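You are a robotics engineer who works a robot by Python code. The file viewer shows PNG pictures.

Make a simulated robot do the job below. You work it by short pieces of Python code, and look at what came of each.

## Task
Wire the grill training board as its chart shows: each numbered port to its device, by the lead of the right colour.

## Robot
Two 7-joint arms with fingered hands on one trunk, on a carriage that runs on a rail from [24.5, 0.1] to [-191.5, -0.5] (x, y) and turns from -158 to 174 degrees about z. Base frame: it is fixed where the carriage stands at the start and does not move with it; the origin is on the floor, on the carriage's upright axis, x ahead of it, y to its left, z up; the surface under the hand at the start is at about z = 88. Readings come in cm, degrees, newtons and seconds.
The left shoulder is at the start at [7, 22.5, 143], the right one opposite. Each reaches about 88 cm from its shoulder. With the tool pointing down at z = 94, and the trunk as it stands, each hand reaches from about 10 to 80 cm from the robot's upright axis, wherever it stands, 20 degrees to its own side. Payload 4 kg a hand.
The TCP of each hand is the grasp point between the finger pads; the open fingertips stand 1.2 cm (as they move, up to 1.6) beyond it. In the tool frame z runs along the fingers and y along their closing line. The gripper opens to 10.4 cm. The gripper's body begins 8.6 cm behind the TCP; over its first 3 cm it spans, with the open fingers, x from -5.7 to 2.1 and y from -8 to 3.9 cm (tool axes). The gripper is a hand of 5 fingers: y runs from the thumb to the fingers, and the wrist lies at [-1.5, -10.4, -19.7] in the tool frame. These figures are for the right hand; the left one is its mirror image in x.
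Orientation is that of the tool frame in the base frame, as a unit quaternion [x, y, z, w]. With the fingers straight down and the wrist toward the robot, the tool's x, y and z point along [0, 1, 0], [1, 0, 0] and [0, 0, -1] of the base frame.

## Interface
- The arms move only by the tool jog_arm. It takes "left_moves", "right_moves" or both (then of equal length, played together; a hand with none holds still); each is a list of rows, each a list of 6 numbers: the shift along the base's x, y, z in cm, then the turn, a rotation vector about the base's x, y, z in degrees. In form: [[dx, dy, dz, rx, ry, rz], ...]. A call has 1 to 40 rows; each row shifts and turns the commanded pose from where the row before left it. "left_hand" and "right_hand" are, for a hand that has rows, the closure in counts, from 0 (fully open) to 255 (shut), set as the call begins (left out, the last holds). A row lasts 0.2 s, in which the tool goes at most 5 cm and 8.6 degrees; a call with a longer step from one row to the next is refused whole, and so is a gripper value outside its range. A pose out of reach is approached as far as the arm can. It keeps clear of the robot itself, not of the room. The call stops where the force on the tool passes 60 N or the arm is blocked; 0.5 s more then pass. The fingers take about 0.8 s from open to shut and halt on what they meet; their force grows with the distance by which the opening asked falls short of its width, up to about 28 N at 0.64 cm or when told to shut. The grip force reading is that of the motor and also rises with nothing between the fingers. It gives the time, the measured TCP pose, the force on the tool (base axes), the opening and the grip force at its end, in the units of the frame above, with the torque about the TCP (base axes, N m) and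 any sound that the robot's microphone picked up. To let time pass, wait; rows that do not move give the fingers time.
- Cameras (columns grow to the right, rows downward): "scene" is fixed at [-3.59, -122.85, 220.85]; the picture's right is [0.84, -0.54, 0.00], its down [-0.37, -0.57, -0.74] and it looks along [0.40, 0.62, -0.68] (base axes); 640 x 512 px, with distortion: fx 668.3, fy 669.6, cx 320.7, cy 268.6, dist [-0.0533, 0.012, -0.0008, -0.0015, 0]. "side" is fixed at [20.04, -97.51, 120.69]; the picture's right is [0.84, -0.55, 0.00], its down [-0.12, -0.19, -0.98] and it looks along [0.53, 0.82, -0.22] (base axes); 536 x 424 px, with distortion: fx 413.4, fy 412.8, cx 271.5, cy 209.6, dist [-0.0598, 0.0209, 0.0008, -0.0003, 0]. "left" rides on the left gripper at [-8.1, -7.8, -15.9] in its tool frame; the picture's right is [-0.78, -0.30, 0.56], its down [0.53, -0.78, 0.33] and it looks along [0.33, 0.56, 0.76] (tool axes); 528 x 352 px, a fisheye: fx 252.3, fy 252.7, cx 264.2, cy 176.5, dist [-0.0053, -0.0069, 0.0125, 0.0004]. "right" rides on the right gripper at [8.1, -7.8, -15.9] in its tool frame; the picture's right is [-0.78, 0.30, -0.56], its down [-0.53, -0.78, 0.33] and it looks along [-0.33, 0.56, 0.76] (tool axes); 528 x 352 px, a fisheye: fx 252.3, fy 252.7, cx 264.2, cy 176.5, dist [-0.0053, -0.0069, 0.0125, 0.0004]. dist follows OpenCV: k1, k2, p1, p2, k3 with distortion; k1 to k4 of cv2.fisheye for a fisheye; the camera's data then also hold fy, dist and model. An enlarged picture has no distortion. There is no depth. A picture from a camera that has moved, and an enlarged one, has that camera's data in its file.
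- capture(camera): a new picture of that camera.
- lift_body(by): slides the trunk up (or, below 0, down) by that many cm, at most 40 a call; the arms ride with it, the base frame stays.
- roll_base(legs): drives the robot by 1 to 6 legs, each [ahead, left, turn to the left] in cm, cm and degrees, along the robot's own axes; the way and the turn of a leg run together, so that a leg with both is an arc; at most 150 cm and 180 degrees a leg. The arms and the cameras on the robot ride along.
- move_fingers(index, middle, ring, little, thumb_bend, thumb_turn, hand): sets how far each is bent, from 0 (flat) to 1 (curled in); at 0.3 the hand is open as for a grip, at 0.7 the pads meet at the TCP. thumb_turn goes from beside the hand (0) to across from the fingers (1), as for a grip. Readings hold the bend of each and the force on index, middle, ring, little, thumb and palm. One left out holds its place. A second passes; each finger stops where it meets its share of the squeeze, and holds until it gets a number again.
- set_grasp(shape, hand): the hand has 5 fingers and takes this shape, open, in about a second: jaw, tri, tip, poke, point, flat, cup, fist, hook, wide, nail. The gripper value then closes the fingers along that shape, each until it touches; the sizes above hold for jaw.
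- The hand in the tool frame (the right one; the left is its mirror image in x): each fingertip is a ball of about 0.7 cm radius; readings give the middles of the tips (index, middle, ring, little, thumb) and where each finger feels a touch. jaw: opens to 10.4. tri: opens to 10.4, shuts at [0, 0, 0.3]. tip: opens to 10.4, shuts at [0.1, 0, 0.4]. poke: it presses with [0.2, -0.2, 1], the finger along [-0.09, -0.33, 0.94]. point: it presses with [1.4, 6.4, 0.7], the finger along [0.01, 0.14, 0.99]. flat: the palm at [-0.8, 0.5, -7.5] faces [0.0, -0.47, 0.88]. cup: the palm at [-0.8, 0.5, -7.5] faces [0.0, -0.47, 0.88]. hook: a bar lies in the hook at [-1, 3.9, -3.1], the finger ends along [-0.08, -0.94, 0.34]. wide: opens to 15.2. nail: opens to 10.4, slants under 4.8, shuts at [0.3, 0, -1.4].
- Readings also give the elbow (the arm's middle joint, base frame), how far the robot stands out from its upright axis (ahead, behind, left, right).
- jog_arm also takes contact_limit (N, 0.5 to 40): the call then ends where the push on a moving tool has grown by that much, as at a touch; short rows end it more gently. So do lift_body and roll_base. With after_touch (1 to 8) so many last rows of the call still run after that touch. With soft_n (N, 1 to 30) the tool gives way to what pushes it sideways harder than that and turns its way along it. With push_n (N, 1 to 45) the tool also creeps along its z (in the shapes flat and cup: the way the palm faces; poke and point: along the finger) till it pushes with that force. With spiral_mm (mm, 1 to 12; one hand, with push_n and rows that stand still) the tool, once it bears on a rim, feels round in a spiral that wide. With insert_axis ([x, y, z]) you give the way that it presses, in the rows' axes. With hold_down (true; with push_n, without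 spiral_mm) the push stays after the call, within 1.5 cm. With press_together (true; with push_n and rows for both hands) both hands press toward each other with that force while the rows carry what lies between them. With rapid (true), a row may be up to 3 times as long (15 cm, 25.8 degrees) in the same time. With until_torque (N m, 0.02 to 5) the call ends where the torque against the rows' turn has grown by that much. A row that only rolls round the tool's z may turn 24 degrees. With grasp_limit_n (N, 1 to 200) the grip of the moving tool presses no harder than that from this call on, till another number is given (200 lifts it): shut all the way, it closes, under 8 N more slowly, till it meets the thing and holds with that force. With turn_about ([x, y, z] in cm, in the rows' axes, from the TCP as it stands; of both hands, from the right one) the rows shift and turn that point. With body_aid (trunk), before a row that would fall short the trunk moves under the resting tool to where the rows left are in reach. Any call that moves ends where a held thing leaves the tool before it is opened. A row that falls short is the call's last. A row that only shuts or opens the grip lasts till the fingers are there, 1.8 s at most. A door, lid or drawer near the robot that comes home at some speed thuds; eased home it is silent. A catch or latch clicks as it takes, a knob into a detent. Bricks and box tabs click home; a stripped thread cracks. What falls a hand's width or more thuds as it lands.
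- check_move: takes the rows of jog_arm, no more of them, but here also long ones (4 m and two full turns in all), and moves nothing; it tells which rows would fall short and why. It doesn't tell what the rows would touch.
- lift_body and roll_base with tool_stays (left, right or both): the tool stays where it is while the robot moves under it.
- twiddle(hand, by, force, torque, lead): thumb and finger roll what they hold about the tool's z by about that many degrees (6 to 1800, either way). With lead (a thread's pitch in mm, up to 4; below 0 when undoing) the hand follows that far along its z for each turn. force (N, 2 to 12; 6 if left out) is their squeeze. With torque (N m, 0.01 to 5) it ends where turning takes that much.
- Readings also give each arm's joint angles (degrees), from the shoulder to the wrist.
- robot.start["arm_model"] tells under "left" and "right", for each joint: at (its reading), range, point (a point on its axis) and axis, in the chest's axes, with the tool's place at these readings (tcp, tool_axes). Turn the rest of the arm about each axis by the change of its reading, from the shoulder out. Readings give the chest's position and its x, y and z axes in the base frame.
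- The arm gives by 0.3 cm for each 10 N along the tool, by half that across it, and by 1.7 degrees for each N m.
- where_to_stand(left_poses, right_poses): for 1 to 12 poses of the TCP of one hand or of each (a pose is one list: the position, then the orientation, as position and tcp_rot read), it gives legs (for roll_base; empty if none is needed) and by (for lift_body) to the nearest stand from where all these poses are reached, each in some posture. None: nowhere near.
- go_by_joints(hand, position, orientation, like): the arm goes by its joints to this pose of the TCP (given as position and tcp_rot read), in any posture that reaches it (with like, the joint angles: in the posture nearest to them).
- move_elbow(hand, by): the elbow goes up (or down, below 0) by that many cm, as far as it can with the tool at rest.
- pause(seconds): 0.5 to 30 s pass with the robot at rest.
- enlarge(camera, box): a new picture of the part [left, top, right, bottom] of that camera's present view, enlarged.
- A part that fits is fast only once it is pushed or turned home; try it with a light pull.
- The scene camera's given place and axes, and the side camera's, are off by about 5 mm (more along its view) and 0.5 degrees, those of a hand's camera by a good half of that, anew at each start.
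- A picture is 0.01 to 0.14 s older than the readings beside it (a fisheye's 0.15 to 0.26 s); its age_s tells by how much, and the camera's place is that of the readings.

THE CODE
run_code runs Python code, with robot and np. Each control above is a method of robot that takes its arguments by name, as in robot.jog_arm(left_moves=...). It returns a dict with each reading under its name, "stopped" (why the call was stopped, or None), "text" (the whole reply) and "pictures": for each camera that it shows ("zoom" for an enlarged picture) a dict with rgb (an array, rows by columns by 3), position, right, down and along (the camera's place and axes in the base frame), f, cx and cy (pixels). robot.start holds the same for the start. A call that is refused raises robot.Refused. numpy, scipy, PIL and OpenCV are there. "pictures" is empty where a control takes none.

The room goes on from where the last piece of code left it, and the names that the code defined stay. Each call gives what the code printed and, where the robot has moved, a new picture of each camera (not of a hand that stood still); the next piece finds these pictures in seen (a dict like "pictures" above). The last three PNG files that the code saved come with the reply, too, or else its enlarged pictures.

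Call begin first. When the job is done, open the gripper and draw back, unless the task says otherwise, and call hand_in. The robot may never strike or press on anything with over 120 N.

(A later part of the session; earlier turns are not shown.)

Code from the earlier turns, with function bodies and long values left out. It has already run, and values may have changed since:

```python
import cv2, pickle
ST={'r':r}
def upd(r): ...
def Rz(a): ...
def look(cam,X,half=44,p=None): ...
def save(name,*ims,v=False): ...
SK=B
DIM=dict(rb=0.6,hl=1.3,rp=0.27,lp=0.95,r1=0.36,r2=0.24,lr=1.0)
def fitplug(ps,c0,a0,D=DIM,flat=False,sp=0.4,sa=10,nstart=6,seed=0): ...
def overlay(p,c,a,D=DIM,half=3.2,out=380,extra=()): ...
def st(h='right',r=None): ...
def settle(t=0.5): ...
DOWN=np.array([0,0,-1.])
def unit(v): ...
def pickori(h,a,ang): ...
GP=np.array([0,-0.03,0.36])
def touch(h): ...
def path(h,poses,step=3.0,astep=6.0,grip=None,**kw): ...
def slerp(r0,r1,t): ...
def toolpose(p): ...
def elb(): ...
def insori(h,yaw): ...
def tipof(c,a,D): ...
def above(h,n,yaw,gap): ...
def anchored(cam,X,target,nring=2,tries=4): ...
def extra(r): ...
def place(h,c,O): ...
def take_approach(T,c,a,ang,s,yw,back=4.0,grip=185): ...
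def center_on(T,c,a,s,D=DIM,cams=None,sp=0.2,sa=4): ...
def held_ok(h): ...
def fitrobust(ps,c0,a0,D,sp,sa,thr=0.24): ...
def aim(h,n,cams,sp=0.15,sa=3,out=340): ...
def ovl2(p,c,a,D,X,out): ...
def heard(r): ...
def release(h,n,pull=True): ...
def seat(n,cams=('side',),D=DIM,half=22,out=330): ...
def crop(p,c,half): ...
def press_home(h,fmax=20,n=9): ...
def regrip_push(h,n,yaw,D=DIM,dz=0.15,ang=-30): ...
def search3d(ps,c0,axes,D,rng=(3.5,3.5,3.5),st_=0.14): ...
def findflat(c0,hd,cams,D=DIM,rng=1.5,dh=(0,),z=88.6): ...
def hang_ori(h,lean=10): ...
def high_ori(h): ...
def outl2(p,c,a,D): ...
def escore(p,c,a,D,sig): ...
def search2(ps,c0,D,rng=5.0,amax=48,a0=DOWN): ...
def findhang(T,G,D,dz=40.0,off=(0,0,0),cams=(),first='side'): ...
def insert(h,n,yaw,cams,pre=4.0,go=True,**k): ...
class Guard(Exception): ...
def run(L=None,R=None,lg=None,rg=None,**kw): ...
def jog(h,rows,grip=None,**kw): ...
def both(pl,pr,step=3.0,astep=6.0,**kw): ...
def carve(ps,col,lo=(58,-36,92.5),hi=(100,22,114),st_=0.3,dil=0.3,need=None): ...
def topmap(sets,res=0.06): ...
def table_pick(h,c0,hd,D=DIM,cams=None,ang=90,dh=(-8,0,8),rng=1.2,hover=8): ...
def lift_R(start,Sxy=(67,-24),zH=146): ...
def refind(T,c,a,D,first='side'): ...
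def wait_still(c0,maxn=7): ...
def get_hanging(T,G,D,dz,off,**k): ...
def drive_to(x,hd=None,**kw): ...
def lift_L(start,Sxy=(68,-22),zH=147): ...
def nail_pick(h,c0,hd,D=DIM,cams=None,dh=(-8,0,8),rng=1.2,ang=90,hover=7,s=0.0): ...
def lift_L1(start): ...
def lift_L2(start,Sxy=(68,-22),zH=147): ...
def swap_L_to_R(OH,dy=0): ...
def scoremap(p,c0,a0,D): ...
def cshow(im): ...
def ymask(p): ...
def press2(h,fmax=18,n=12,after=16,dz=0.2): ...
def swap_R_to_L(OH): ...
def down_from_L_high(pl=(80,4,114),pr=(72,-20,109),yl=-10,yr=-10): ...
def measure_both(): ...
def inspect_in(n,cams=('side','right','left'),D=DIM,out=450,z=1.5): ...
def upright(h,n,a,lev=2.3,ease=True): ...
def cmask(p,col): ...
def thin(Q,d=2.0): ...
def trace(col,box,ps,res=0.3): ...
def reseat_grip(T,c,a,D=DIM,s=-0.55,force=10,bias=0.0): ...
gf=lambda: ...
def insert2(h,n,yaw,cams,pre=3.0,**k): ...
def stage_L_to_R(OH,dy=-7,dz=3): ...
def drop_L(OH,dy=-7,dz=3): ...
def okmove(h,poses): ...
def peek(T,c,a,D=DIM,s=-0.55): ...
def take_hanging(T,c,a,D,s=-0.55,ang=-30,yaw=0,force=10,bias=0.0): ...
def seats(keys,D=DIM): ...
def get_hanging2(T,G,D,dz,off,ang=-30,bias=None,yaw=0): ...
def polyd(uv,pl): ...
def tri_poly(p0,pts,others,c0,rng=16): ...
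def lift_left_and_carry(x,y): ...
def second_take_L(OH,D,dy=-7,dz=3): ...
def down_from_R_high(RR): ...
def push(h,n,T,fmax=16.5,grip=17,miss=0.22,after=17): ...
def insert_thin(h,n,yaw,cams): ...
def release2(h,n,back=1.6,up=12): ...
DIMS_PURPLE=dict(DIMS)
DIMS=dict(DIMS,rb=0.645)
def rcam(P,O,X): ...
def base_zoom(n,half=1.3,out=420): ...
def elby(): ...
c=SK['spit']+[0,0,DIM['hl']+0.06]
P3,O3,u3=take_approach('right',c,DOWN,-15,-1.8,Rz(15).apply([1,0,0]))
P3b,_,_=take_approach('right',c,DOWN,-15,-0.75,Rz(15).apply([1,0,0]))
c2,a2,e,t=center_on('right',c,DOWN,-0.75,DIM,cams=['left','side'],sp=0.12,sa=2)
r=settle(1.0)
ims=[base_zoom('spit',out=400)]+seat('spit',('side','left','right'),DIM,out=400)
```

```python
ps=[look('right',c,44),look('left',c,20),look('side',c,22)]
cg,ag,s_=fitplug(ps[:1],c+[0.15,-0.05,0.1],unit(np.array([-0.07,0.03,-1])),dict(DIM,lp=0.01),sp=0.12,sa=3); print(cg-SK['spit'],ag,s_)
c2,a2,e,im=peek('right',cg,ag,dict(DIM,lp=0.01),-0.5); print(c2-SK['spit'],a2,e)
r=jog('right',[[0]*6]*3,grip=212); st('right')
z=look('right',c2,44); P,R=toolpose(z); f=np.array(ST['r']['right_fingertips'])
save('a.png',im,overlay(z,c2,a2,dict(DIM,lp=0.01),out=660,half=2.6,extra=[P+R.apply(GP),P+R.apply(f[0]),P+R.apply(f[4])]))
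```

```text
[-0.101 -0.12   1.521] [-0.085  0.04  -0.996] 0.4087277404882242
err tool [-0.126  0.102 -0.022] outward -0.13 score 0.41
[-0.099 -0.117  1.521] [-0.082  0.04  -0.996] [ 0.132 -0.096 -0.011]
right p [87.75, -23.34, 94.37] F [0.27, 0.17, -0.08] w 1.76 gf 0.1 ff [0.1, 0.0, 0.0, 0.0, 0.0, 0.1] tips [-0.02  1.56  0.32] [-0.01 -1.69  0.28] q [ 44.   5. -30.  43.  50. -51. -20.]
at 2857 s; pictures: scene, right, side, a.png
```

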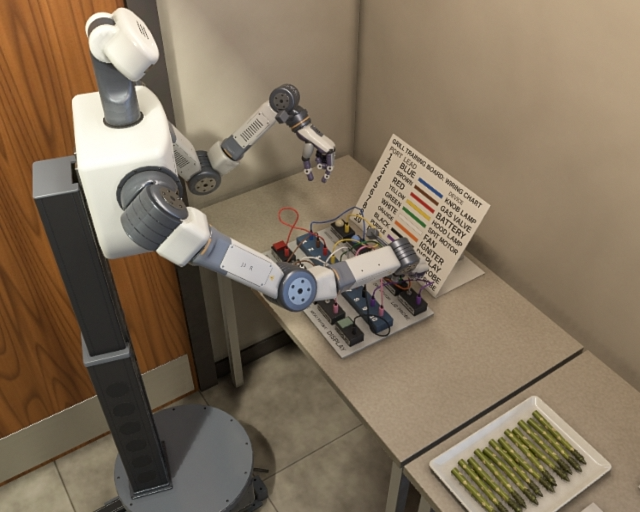

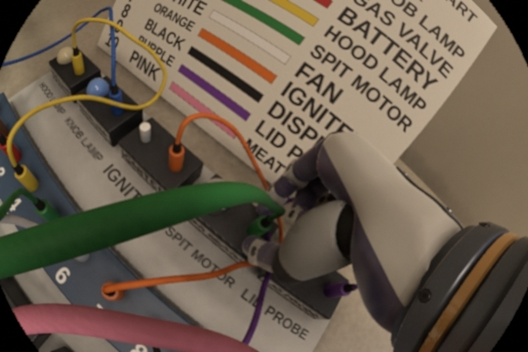

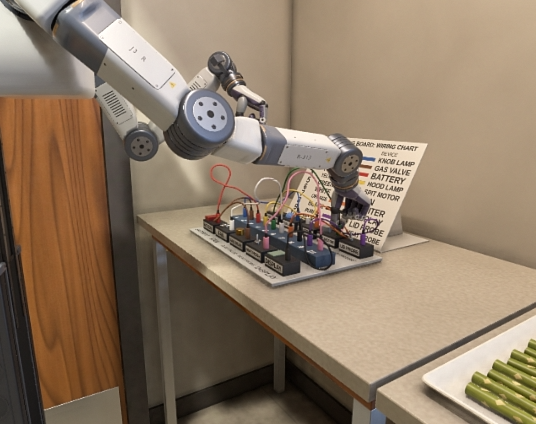

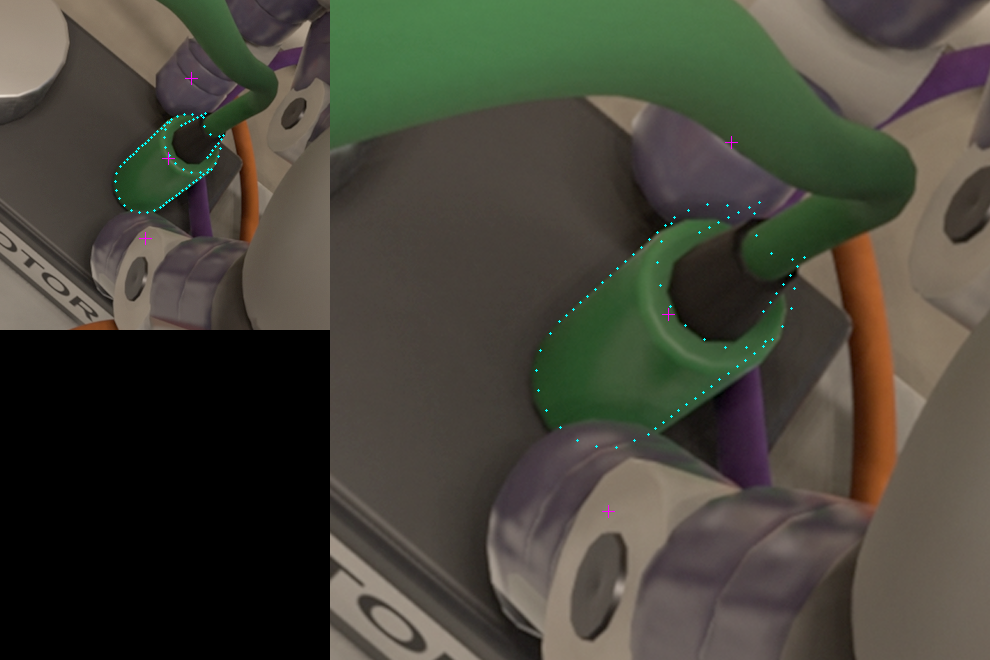

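```python
Dn=dict(DIM,lp=0.01)
cg=SK['spit']+[0,-0.08,1.31+0.13]
im=reseat_grip('right',cg,unit(np.array([-0.04,0.02,-1])),Dn,-0.5,7,-0.05); r=settle()
c3,a3,e3,im3=peek('right',cg,DOWN,Dn,-0.5); print(c3-SK['spit'],a3); st('right')
save('a.png',im,im3,base_zoom('spit',out=330),seat('spit',('side',),DIM,out=330)[0])
```

```text
err tool [-0.129  0.043  0.06 ] outward -0.11 score 0.38
err tool [ 0.134 -0.049 -0.125] outward 0.11 score 0.39
other hand gf 0.1
right p [88.07, -23.61, 94.23] F [1.52, 0.34, 0.96] w 0.29 gf 6.8 ff [9.2, 0.0, 0.1, 0.0, 7.5, 0.0] tips [0.02 0.98 0.49] [ 0.05 -1.22  0.26] q [ 44.   5. -30.  42.  51. -50. -21.]
[[0.09, 0.58, 0.51], None, None, None, [0.15, -0.73, 0.28]]
err tool [ 0.179 -0.097 -0.084] outward 0.16 score 0.28
[-0.152 -0.132  1.44 ] [-0.034  0.064 -0.997]
right p [88.07, -23.61, 94.23] F [1.07, 0.37, 1.38] w 0.29 gf 7.2 ff [9.2, 0.0, 0.0, 0.1, 7.6, 0.0] tips [0.02 0.98 0.49] [ 0.05 -1.22  0.26] q [ 44.   5. -30.  42.  51. -50. -21.]
seat spit off [0.02  0.023 0.037] axis [ 0.009  0.052 -0.999] 0.21
at 2865 s; pictures: scene, right, side, a.png
```

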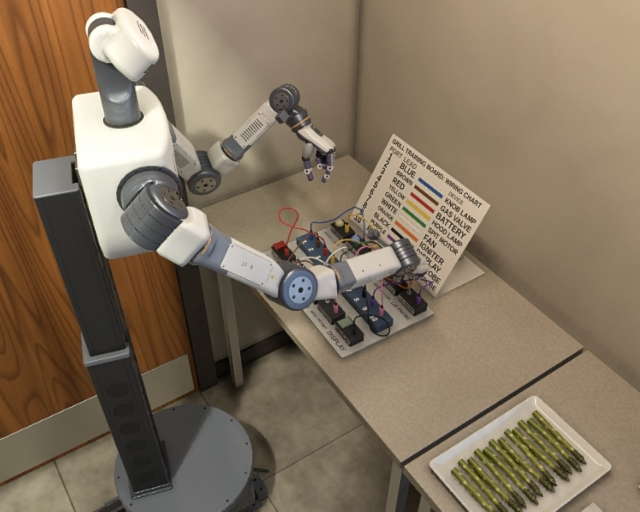

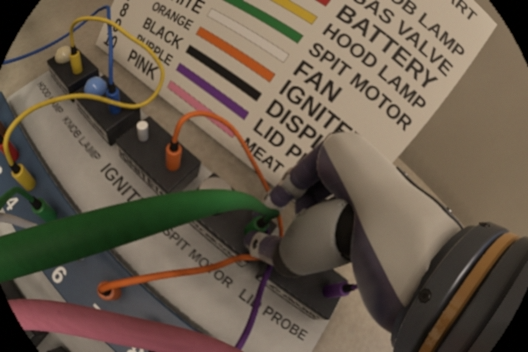

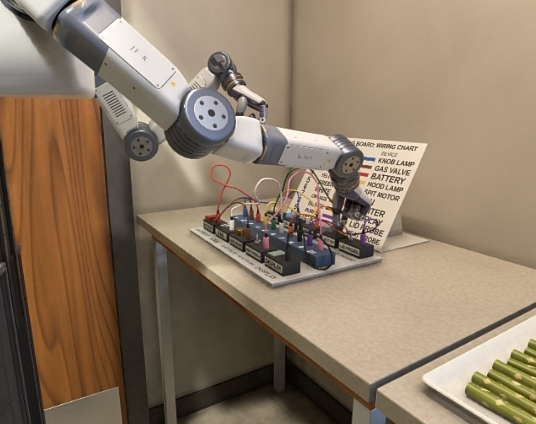

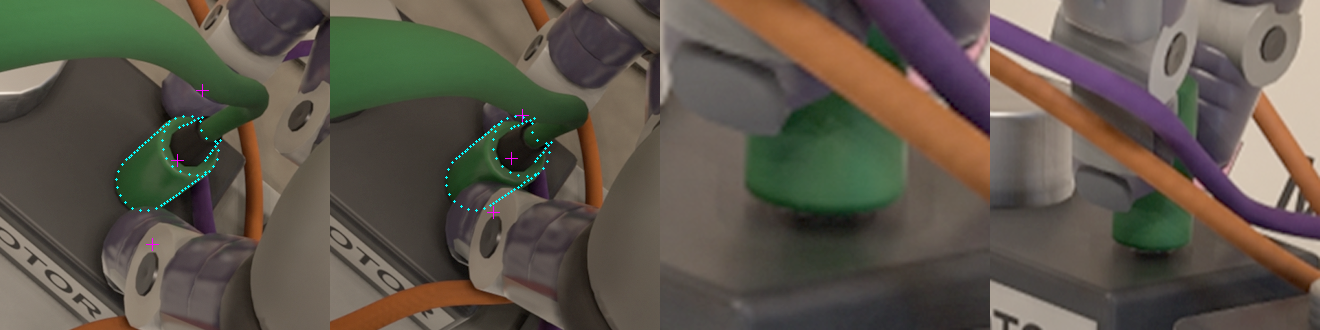

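```python
press2('right',fmax=5.5,after=9,n=7,dz=0.15); r=settle(); st('right'); print(touch('right'))
save('a.png',base_zoom('spit',out=400),*seat('spit',('side',),DIM,out=400))
```

```text
0.09:3.2(1.1,-0.4)[0.02,0.05] 0.12:4.5(0.5,-0.3)[0.03,0.05] 0.09:6.1(-0.1,-0.5)[0.03,-0.01]
right p [88.02, -23.46, 94.15] F [-0.01, -0.15, 6.19] w 0.37 gf 6.6 ff [8.9, 0.0, 0.0, 0.1, 9.1, 0.1] tips [0.03 0.92 0.53] [-0.01 -1.29  0.25] q [ 45.   4. -30.  40.  51. -50. -22.]
[[0.11, 0.48, 0.54], None, None, None, [0.09, -0.73, 0.28]]
seat spit off [ 0.03  -0.005  0.077] axis [-0.017  0.016 -1.   ] 0.2
at 2867 s; pictures: scene, side, a.png
```

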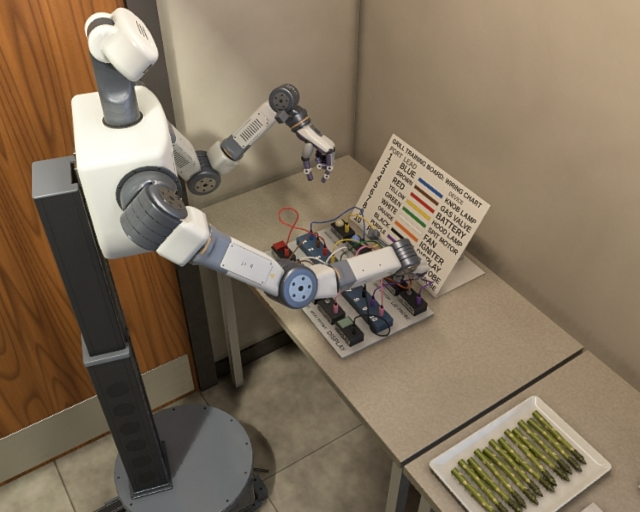

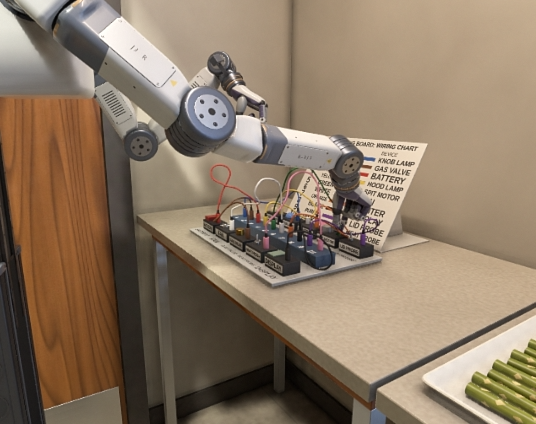

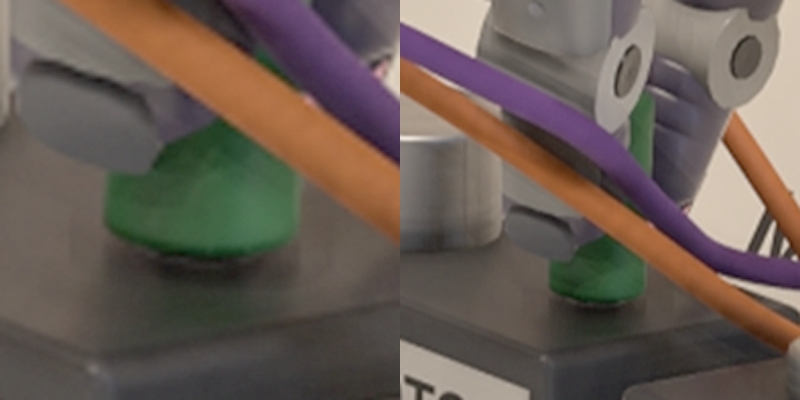

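```python
r=jog('right',[[0]*6]*3,grip=255,grasp_limit_n=10); st('right'); print(touch('right'))
f=np.array(ST['r']['right_fingertips'])
if held_ok('right') and abs(f[0,0]-f[4,0])<0.3:
    press2('right',fmax=9.5,after=10,n=6,dz=0.15); r=settle(); st('right'); print(touch('right'))
save('a.png',base_zoom('spit',out=400),*seat('spit',('side',),DIM,out=400))
```

```text
right p [88.04, -23.46, 94.15] F [0.04, -0.84, 5.95] w 0.25 gf 9.9 ff [11.5, 0.0, 0.0, 0.1, 11.2, 0.1] tips [0.03 0.92 0.53] [-0.01 -1.29  0.25] q [ 45.   4. -30.  40.  51. -50. -22.]
[[0.13, 0.52, 0.56], None, None, None, [0.17, -0.66, 0.46]]
0.12:8.4(0.3,-0.1)[0.03,-0.01] 0.23:8.9(-0.1,-0.6)[0.03,0.15] 0.26:10.3(-0.8,-0.2)[0.03,0.15]
right p [88.2, -23.4, 93.89] F [-1.33, -0.34, 10.31] w 0.25 gf 9.8 ff [11.7, 0.1, 0.0, 0.0, 12.8, 0.0] tips [0.03 0.92 0.53] [ 0.15 -1.25  0.32] q [ 45.   4. -30.  39.  52. -49. -24.]
[[0.2, 0.36, 0.48], None, None, None, [0.24, -0.77, 0.38]]
seat spit off [ 0.017 -0.029  0.004] axis [-0.049  0.004 -0.999] 0.21
at 2871 s; pictures: scene, side, a.png
```

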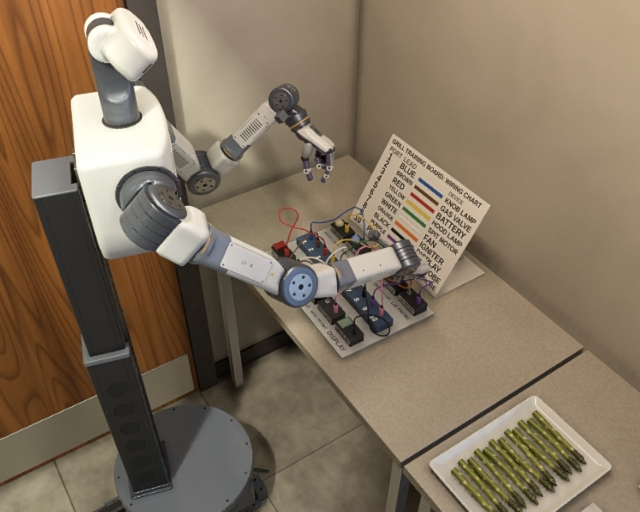

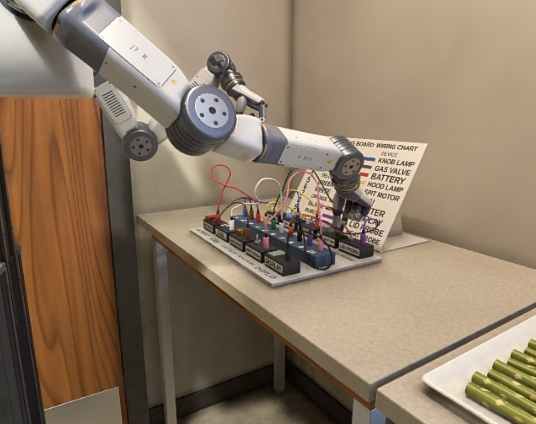

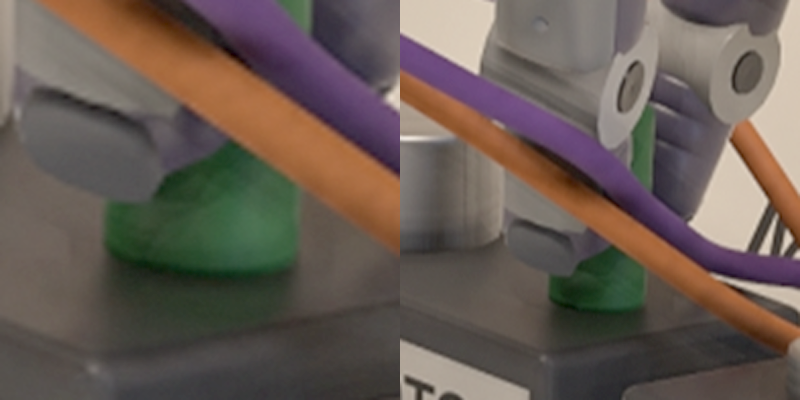

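```python
for i in range(6):
    F=ST['r']['right_mean force']
    if F[2]<4.5: break
    r=jog('right',[[F[0]*0.03,F[1]*0.03,0.2,0,0,0]]+[[0]*6]*2)
r=jog('right',[[0]*6]*4,grip=208); st('right')
r=path('right',[(P3-0.2*u3,O3),(P3-0.5*u3+[0,0,1.3],O3),(P3-1.5*u3+[0,0,4],O3),(P3-3*u3+[0,0,8],O3)],step=0.8,contact_limit=2.0); print(r['stopped']); r=settle(1.0); st('right')
X=SK['spit']+[-3,0,9]
ims=[crop(look(cm,X,hh),X,17) for cm,hh in (('side',75),('left',110))]
save('c.png',*[cv2.resize(i,(520,520),interpolation=cv2.INTER_CUBIC) for i in ims],base_zoom('spit',out=400))
```

```text
right p [87.96, -23.57, 93.86] F [0.36, -0.06, 0.93] w 1.8 gf 0.0 ff [0.0, 0.1, 0.0, 0.0, 0.0, 0.0] tips [0.05 1.7  0.31] [ 0.01 -1.71  0.36] q [ 44.   5. -30.  40.  51. -50. -22.]
None
right p [88.62, -25.89, 103.48] F [0.16, 0.02, 0.43] w 1.8 gf 0.0 ff [0.1, 0.0, 0.0, 0.1, 0.0, 0.0] tips [0.05 1.7  0.31] [ 0.01 -1.71  0.36] q [ 47.  10. -29.  55.  50. -62. -12.]
at 2879 s; pictures: scene, right, side, c.png
```

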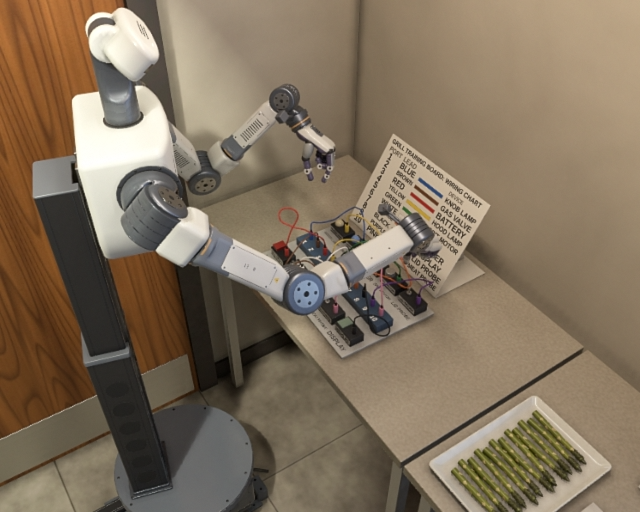

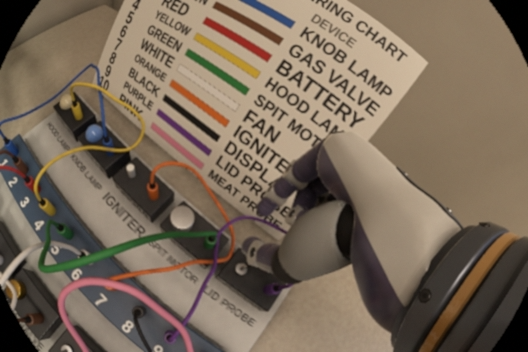

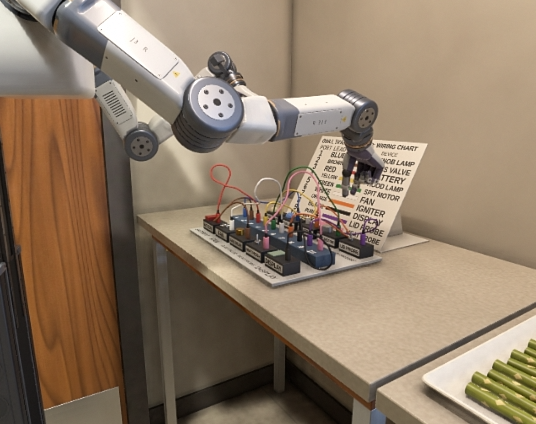

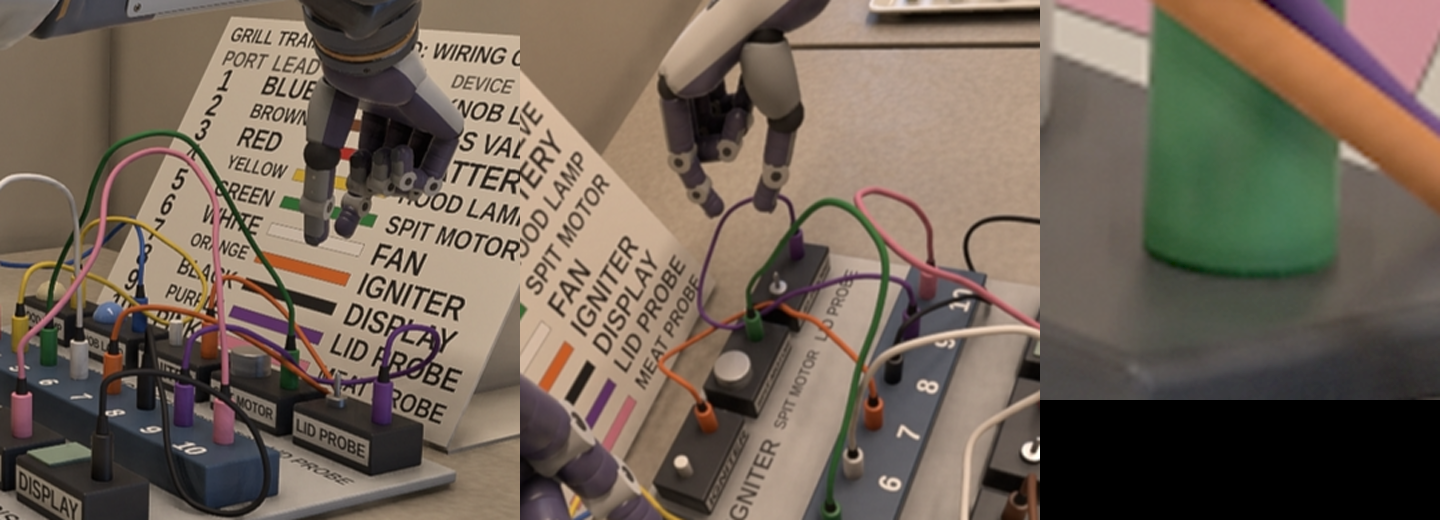

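```python
r=path('right',[([87,-32,113],O3),([80,-40,120],O3)],step=1.5,contact_limit=3); print(r['stopped']); elb(); r=settle(2.0)
save('a.png',seats([1,2,3,4,5,6,7]),seats(['battery','fan','gas','display','hood','knob','spit']),np.hstack([seats([8,'igniter']),seats([9,'lid'],DIMS_PURPLE),seats([10,'meat'],DIMS),np.zeros((200,200,3),np.uint8)]),v=True)
keys=[1,2,3,4,5,6,7,8,9,10,'battery','fan','gas','meat','display','hood','knob','igniter','spit','lid']
def lab(n):
    im=base_zoom(n,out=200).copy(); cv2.putText(im,str(n),(3,14),0,0.5,(255,255,0),1); return im
T=[lab(n) for n in keys]+[np.zeros((200,200,3),np.uint8)]
save('b.png',*[np.hstack(T[i:i+7]) for i in (0,7,14)],v=True)
```

```text
None
elbows L [53.78, 25.17, 113.79] R [43.2, -45.39, 124.22] out [71.1, 232.2, 38.1, 75.3] qL [  24.   16.   -2.  112.   48. -100.    0.]
seat 1 off [ 0.003 -0.012 -0.061] axis [-0.035 -0.033 -0.999] 0.47
seat 2 off [-0.017 -0.019 -0.073] axis [-0.016 -0.052 -0.999] 0.66
seat 3 off [-0.042 -0.018 -0.053] axis [-0.007 -0.066 -0.998] 0.67
seat 4 off [ 0.033  0.013 -0.037] axis [-0.034 -0.037 -0.999] 0.53
seat 5 off [ 0.002 -0.032 -0.074] axis [-0.045 -0.061 -0.997] 0.48
seat 6 off [ 0.016 -0.009 -0.023] axis [-0.017 -0.01  -1.   ] 0.51
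seat 7 off [ 0.038 -0.071 -0.036] axis [-0.055 -0.027 -0.998] 0.5
seat battery off [ 0.024 -0.01  -0.025] axis [-0.029 -0.031 -0.999] 0.51
seat fan off [ 0.003 -0.027 -0.039] axis [-0.017 -0.041 -0.999] 0.62
seat gas off [ 0.051 -0.002  0.024] axis [-0.013 -0.004 -1.   ] 0.49
seat display off [-0.003  0.    -0.06 ] axis [-0.034 -0.066 -0.997] 0.48
seat hood off [ 0.022 -0.018 -0.042] axis [-0.009 -0.02  -1.   ] 0.36
seat knob off [0.012 0.017 0.013] axis [-0.006  0.004 -1.   ] 0.46
seat spit off [-0.027 -0.03  -0.065] axis [-0.051 -0.056 -0.997] 0.51
seat 8 off [-0.018 -0.024 -0.059] axis [-0.002 -0.012 -1.   ] 0.51
seat igniter off [ 0.013  0.018 -0.011] axis [ 0.001  0.013 -1.   ] 0.47
seat 9 off [-0.006 -0.047 -0.068] axis [-0.058 -0.065 -0.996] 0.47
seat lid off [ 0.025  0.01  -0.042] axis [-0.025 -0.021 -0.999] 0.57
seat 10 off [ 0.029  0.011 -0.04 ] axis [-0.027 -0.018 -0.999] 0.43
seat meat off [ 0.015  0.032 -0.05 ] axis [-0.018 -0.036 -0.999] 0.59
at 2891 s; pictures: scene, right, side, a.png, b.png
```

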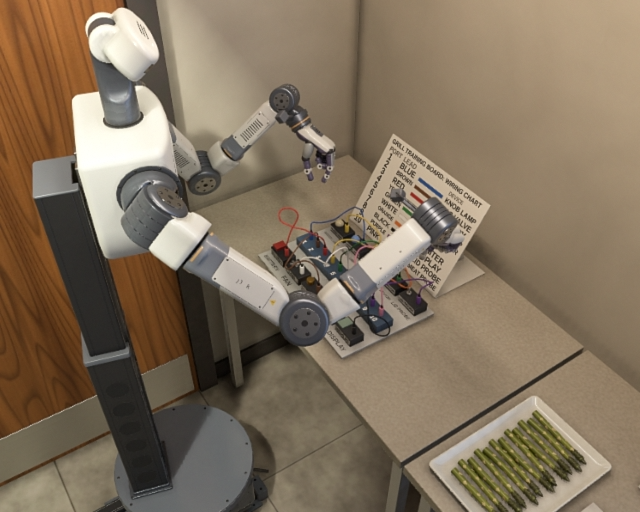

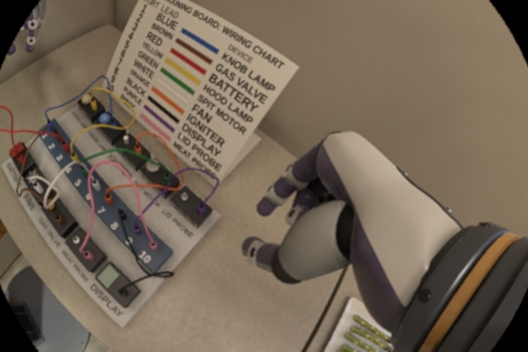

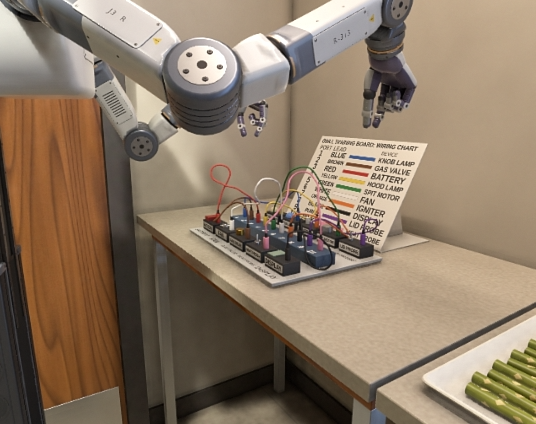

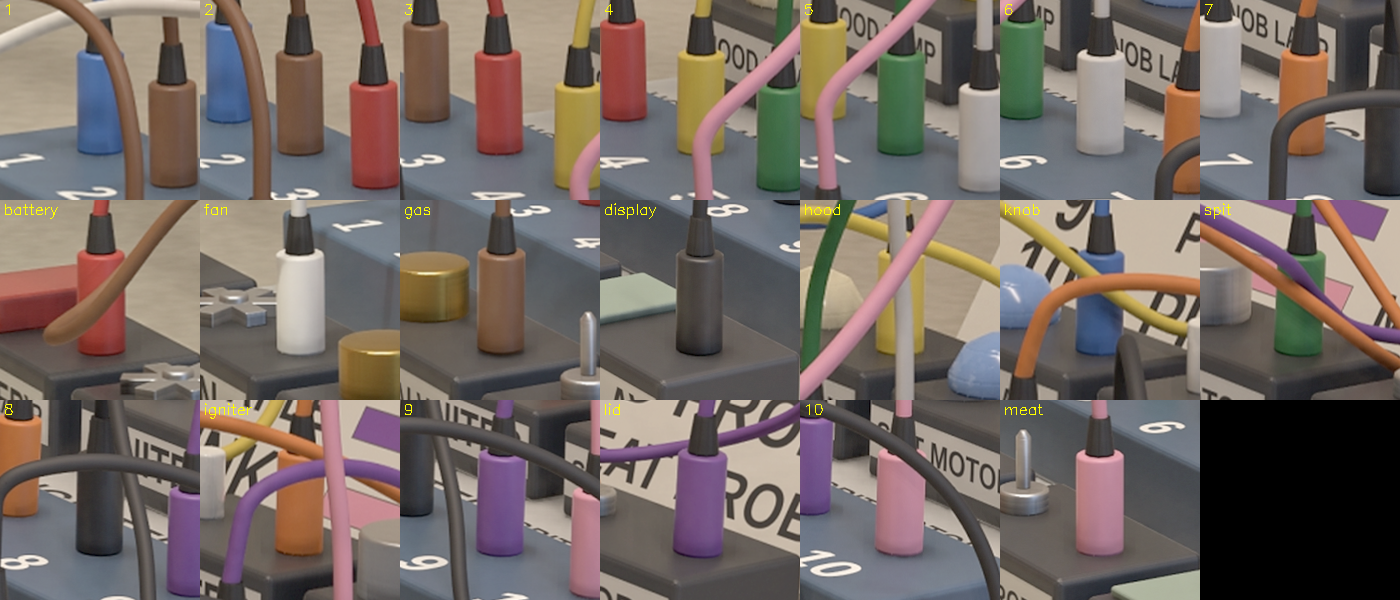

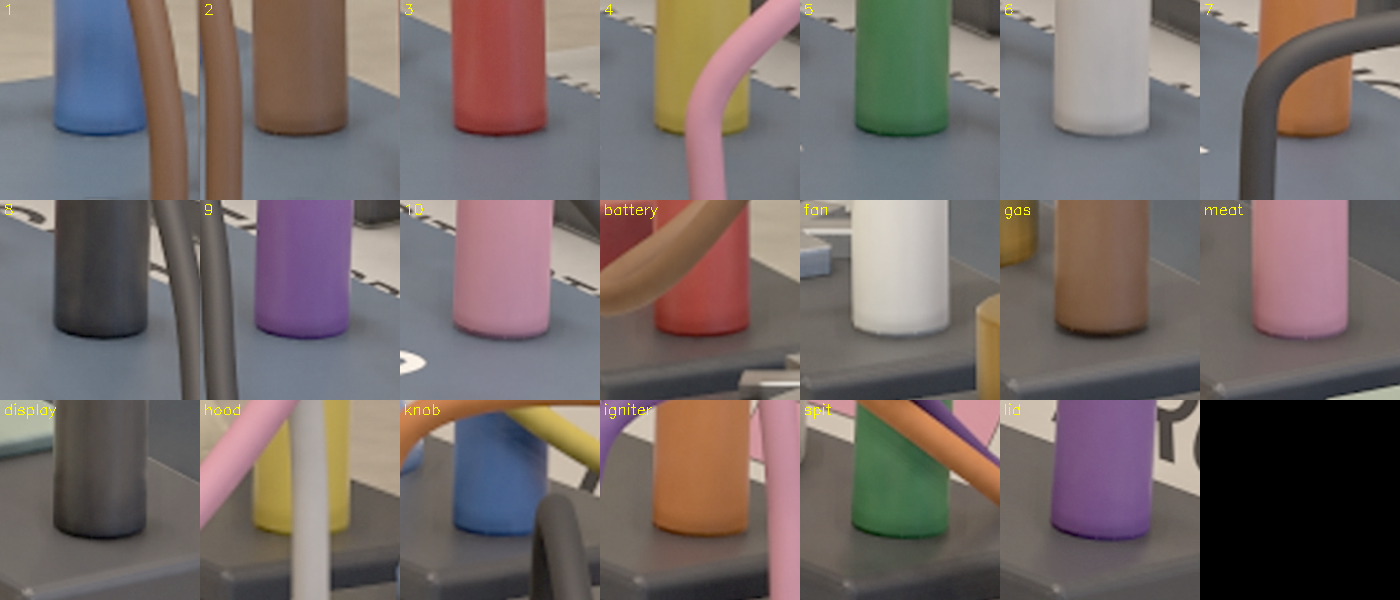

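```python
def topz(n):
    X=SK[n]+[0,0,2.6]; p=look('side',X,12); return cv2.resize(crop(p,X,1.5),(300,300),interpolation=cv2.INTER_CUBIC)
ks=['gas',2,'spit','meat',10,'fan']
A={k:topz(k) for k in ks}
for i in range(2): r=upd(robot.pause(seconds=30))
B={k:topz(k) for k in ks}
for k in ks:
    g=lambda im: cv2.GaussianBlur(cv2.cvtColor(im,cv2.COLOR_RGB2GRAY).astype(np.float32),(0,0),1.5)[60:240,80:220]
    W=np.eye(2,3,dtype=np.float32); cc,W=cv2.findTransformECC(g(A[k]),g(B[k]),W,cv2.MOTION_TRANSLATION); print(k,'shift mm',np.round(W[:,2]/10,3),round(cc,3))
save('a.png',np.hstack([cv2.resize(A[k],(220,220)) for k in ks]),np.hstack([cv2.resize(B[k],(220,220)) for k in ks]),v=True)
save('b.png',base_zoom('gas',half=1.0,out=450),base_zoom('fan',half=1.0,out=450),base_zoom('display',half=1.0,out=450))
```

```text
gas shift mm [0.001 0.001] 1.0
2 shift mm [-0.001  0.002] 1.0
spit shift mm [0. 0.] 1.0
meat shift mm [0.001 0.001] 1.0
10 shift mm [0.001 0.   ] 1.0
fan shift mm [0.001 0.001] 1.0
at 2951 s; pictures: scene, side, a.png, b.png
```

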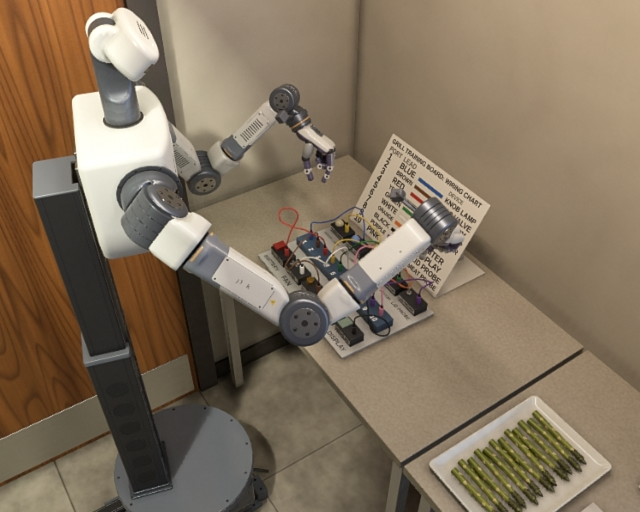

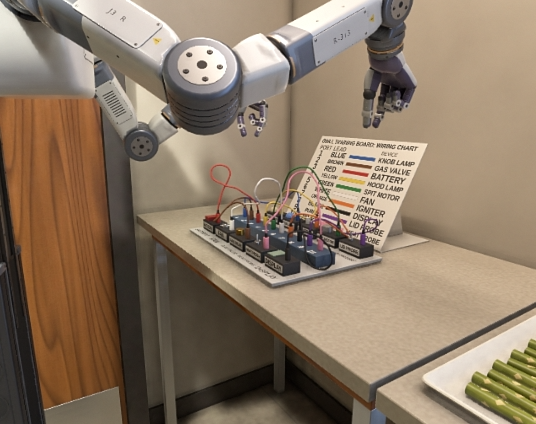

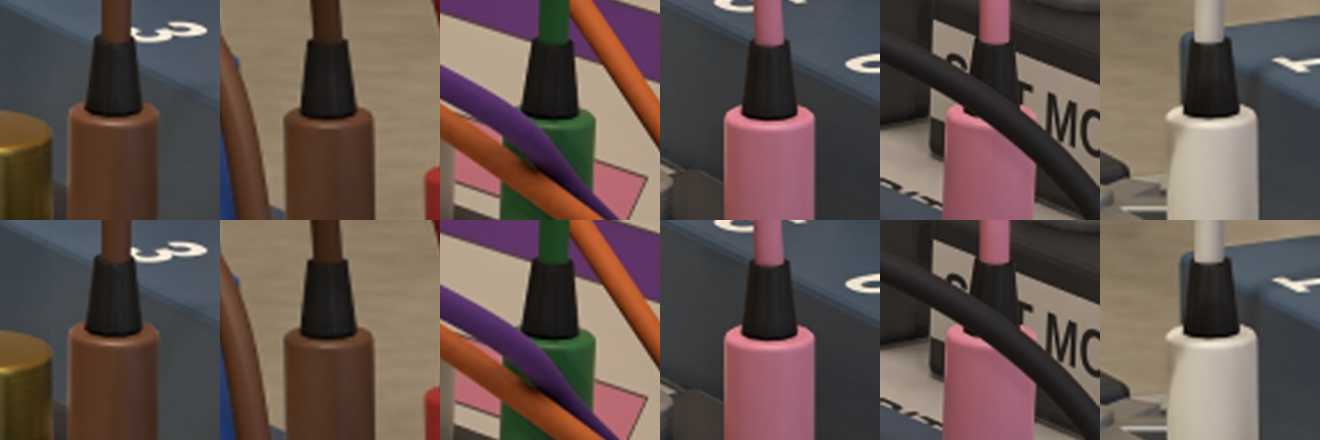

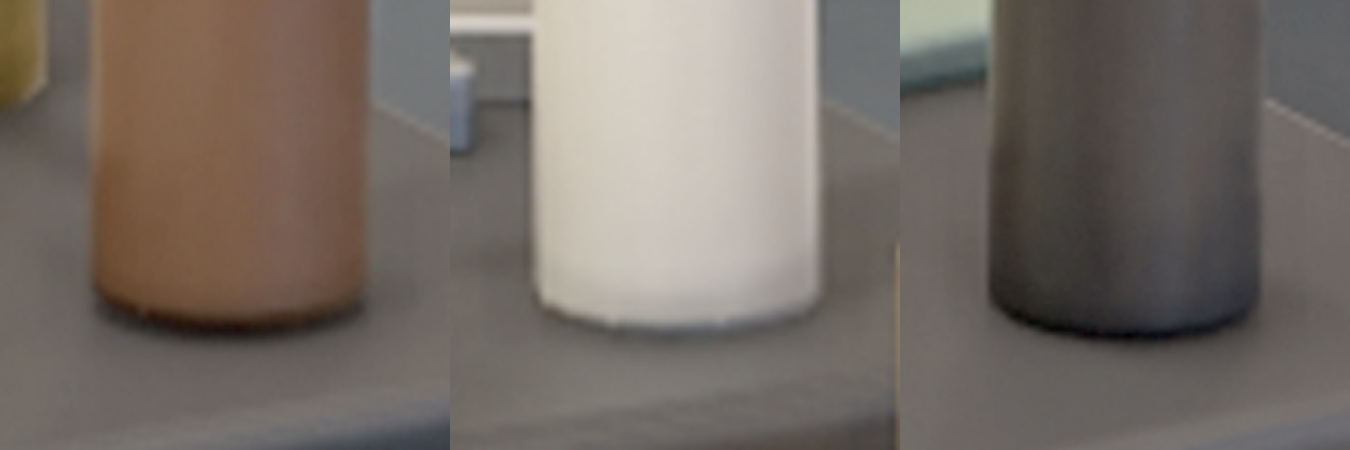

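```python
r=jog('left',[[0,-1,1,0,0,0]]*6,contact_limit=4); elb()
r=upd(robot.move_elbow(hand='left',by=-4)); elb()
r=jog('right',[[-1,0,0,0,0,0]]*6,contact_limit=4); elb()
drive_to(6.0); elb()
r=jog('left',[[0]*6]*5,grip=0); r=jog('right',[[0]*6]*5,grip=0); r=settle(1.0); st('left'); st('right'); elb()
z1=robot.enlarge(camera='side',box=[190,120,440,300])['pictures']['zoom']['rgb']
z2=robot.enlarge(camera='scene',box=[250,125,500,365])['pictures']['zoom']['rgb']
save('a.png',z1); save('b.png',z2)
```

```text
elbows L [59.05, 23.77, 117.35] R [42.83, -45.8, 124.4] out [71.1, 232.2, 38.5, 75.3] qL [  36.   17.  -14.  111.   50. -101.   14.]
elbows L [57.43, 17.78, 115.7] R [43.15, -45.49, 124.41] out [71.1, 232.2, 31.5, 75.3] qL [  34.    6.   -5.  111.   41. -109.    5.]
elbows L [57.39, 17.89, 115.88] R [37.81, -47.47, 122.45] out [65.1, 232.2, 31.6, 75.3] qL [  34.    7.   -5.  111.   41. -109.    6.]
base [6.4, -0.15, -15.4] None L [60.4, -4.06, 122.2] R [56.67, -40.35, 119.85] [39.55, 17.82, 115.89]
elbows L [39.55, 17.82, 115.89] R [20.39, -47.36, 122.12] out [65.6, 215.1, 31.7, 71.0] qL [  34.    7.   -6.  111.   41. -109.    6.]
left p [59.99, -3.99, 122.44] F [-0.03, 0.1, 0.1] w 9.07 gf 0.1 ff [0.0, 0.0, 0.1, 0.1, 0.1, 0.1] tips [-0.02  5.75  0.2 ] [ 0.06 -5.9   0.08] q [  34.    7.   -6.  111.   41. -109.    6.]
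right p [56.24, -40.37, 119.97] F [0.2, -0.04, 0.18] w 9.74 gf 0.1 ff [0.0, 0.0, 0.1, 0.1, 0.0, 0.0] tips [0.05 5.72 0.32] [-0.03 -5.92  0.08] q [ 39.  36. -13.  93.  65. -89.  -5.]
elbows L [39.97, 17.76, 115.75] R [20.07, -47.64, 122.24] out [65.2, 215.1, 31.6, 71.0] qL [  34.    7.   -6.  111.   41. -109.    6.]
at 2970 s; pictures: scene, right, left, side, a.png, b.png
```

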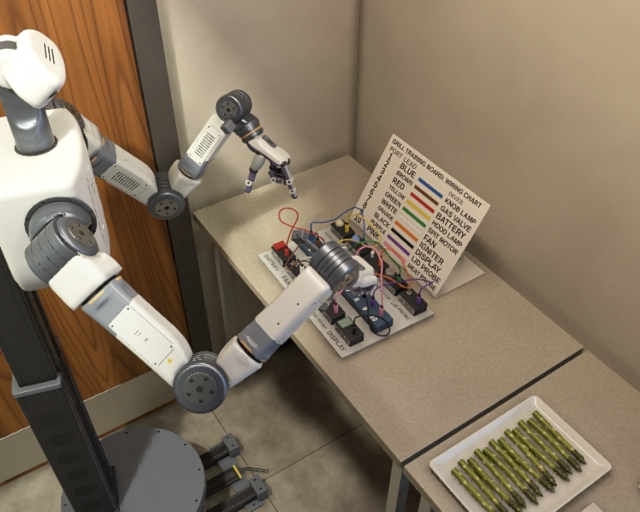

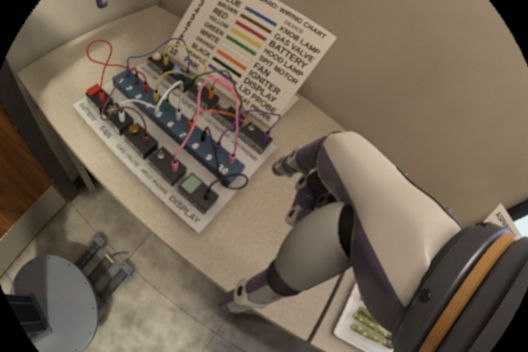

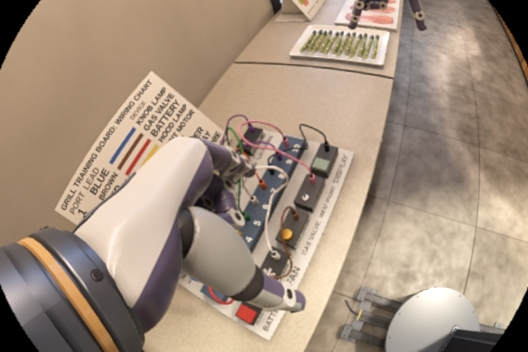

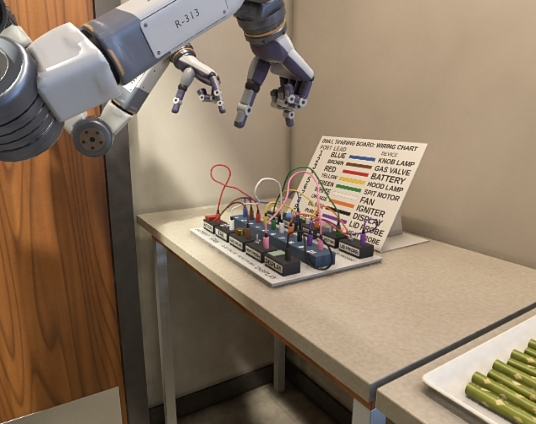

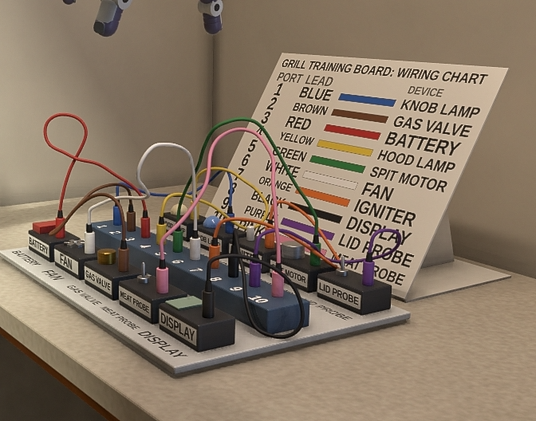

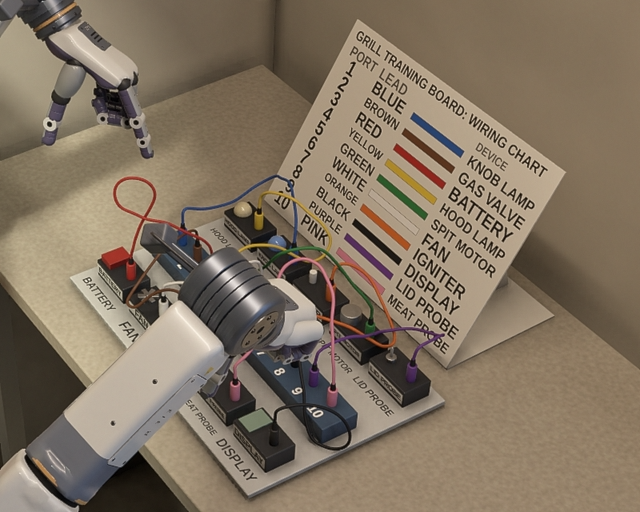

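```python
s0=robot.start['pictures']['scene']['rgb']; s1=robot.capture(camera='scene')['pictures']['scene']['rgb']
save('a.png',s0,s1)
T=[lab(n) for n in keys]+[np.zeros((200,200,3),np.uint8)]
save('b.png',*[np.hstack(T[i:i+7]) for i in (0,7,14)],v=True)
```

```text
at 2977 s; pictures: a.png, b.png
```

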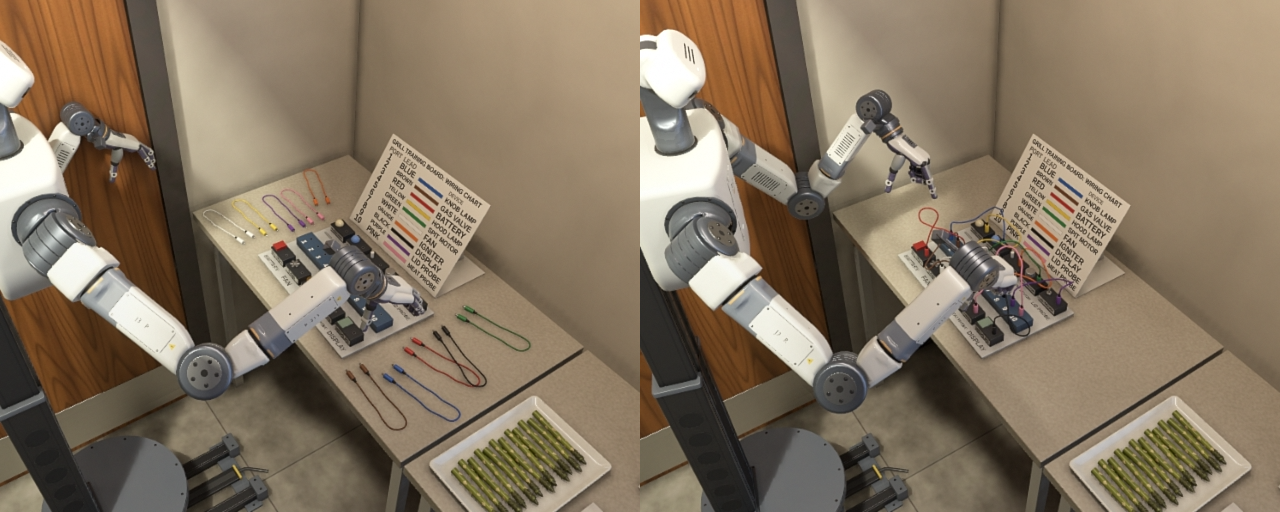

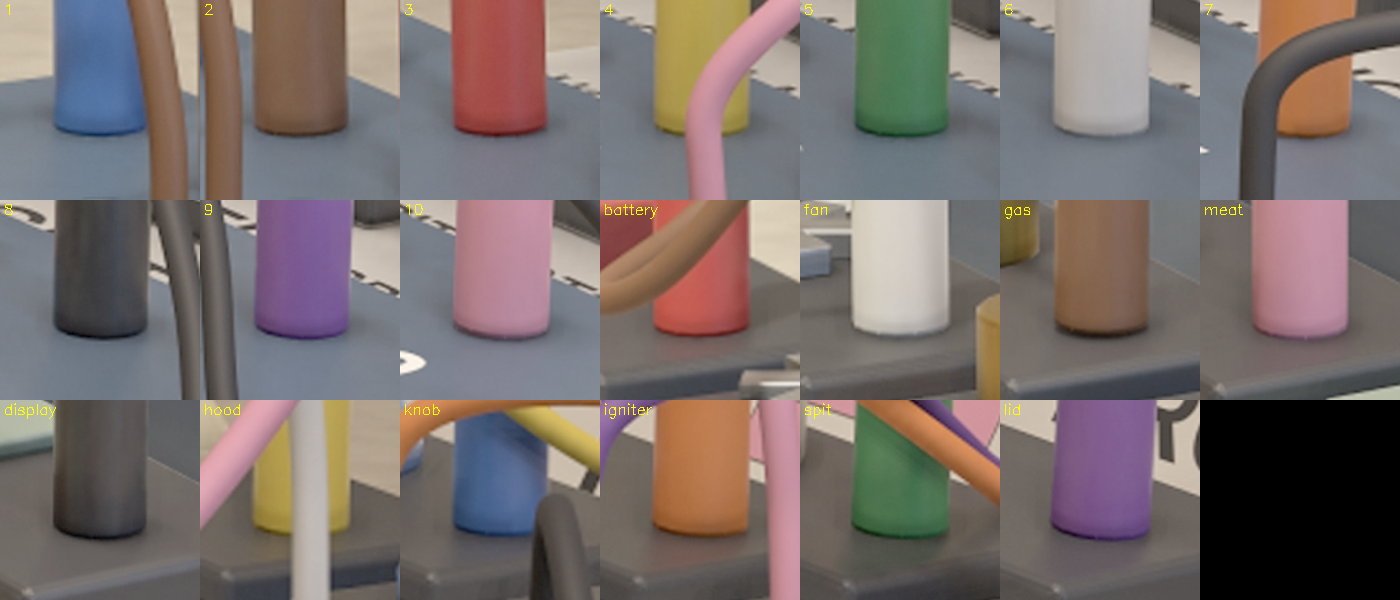

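Request:
hand_in()

```text
Handed in.
```

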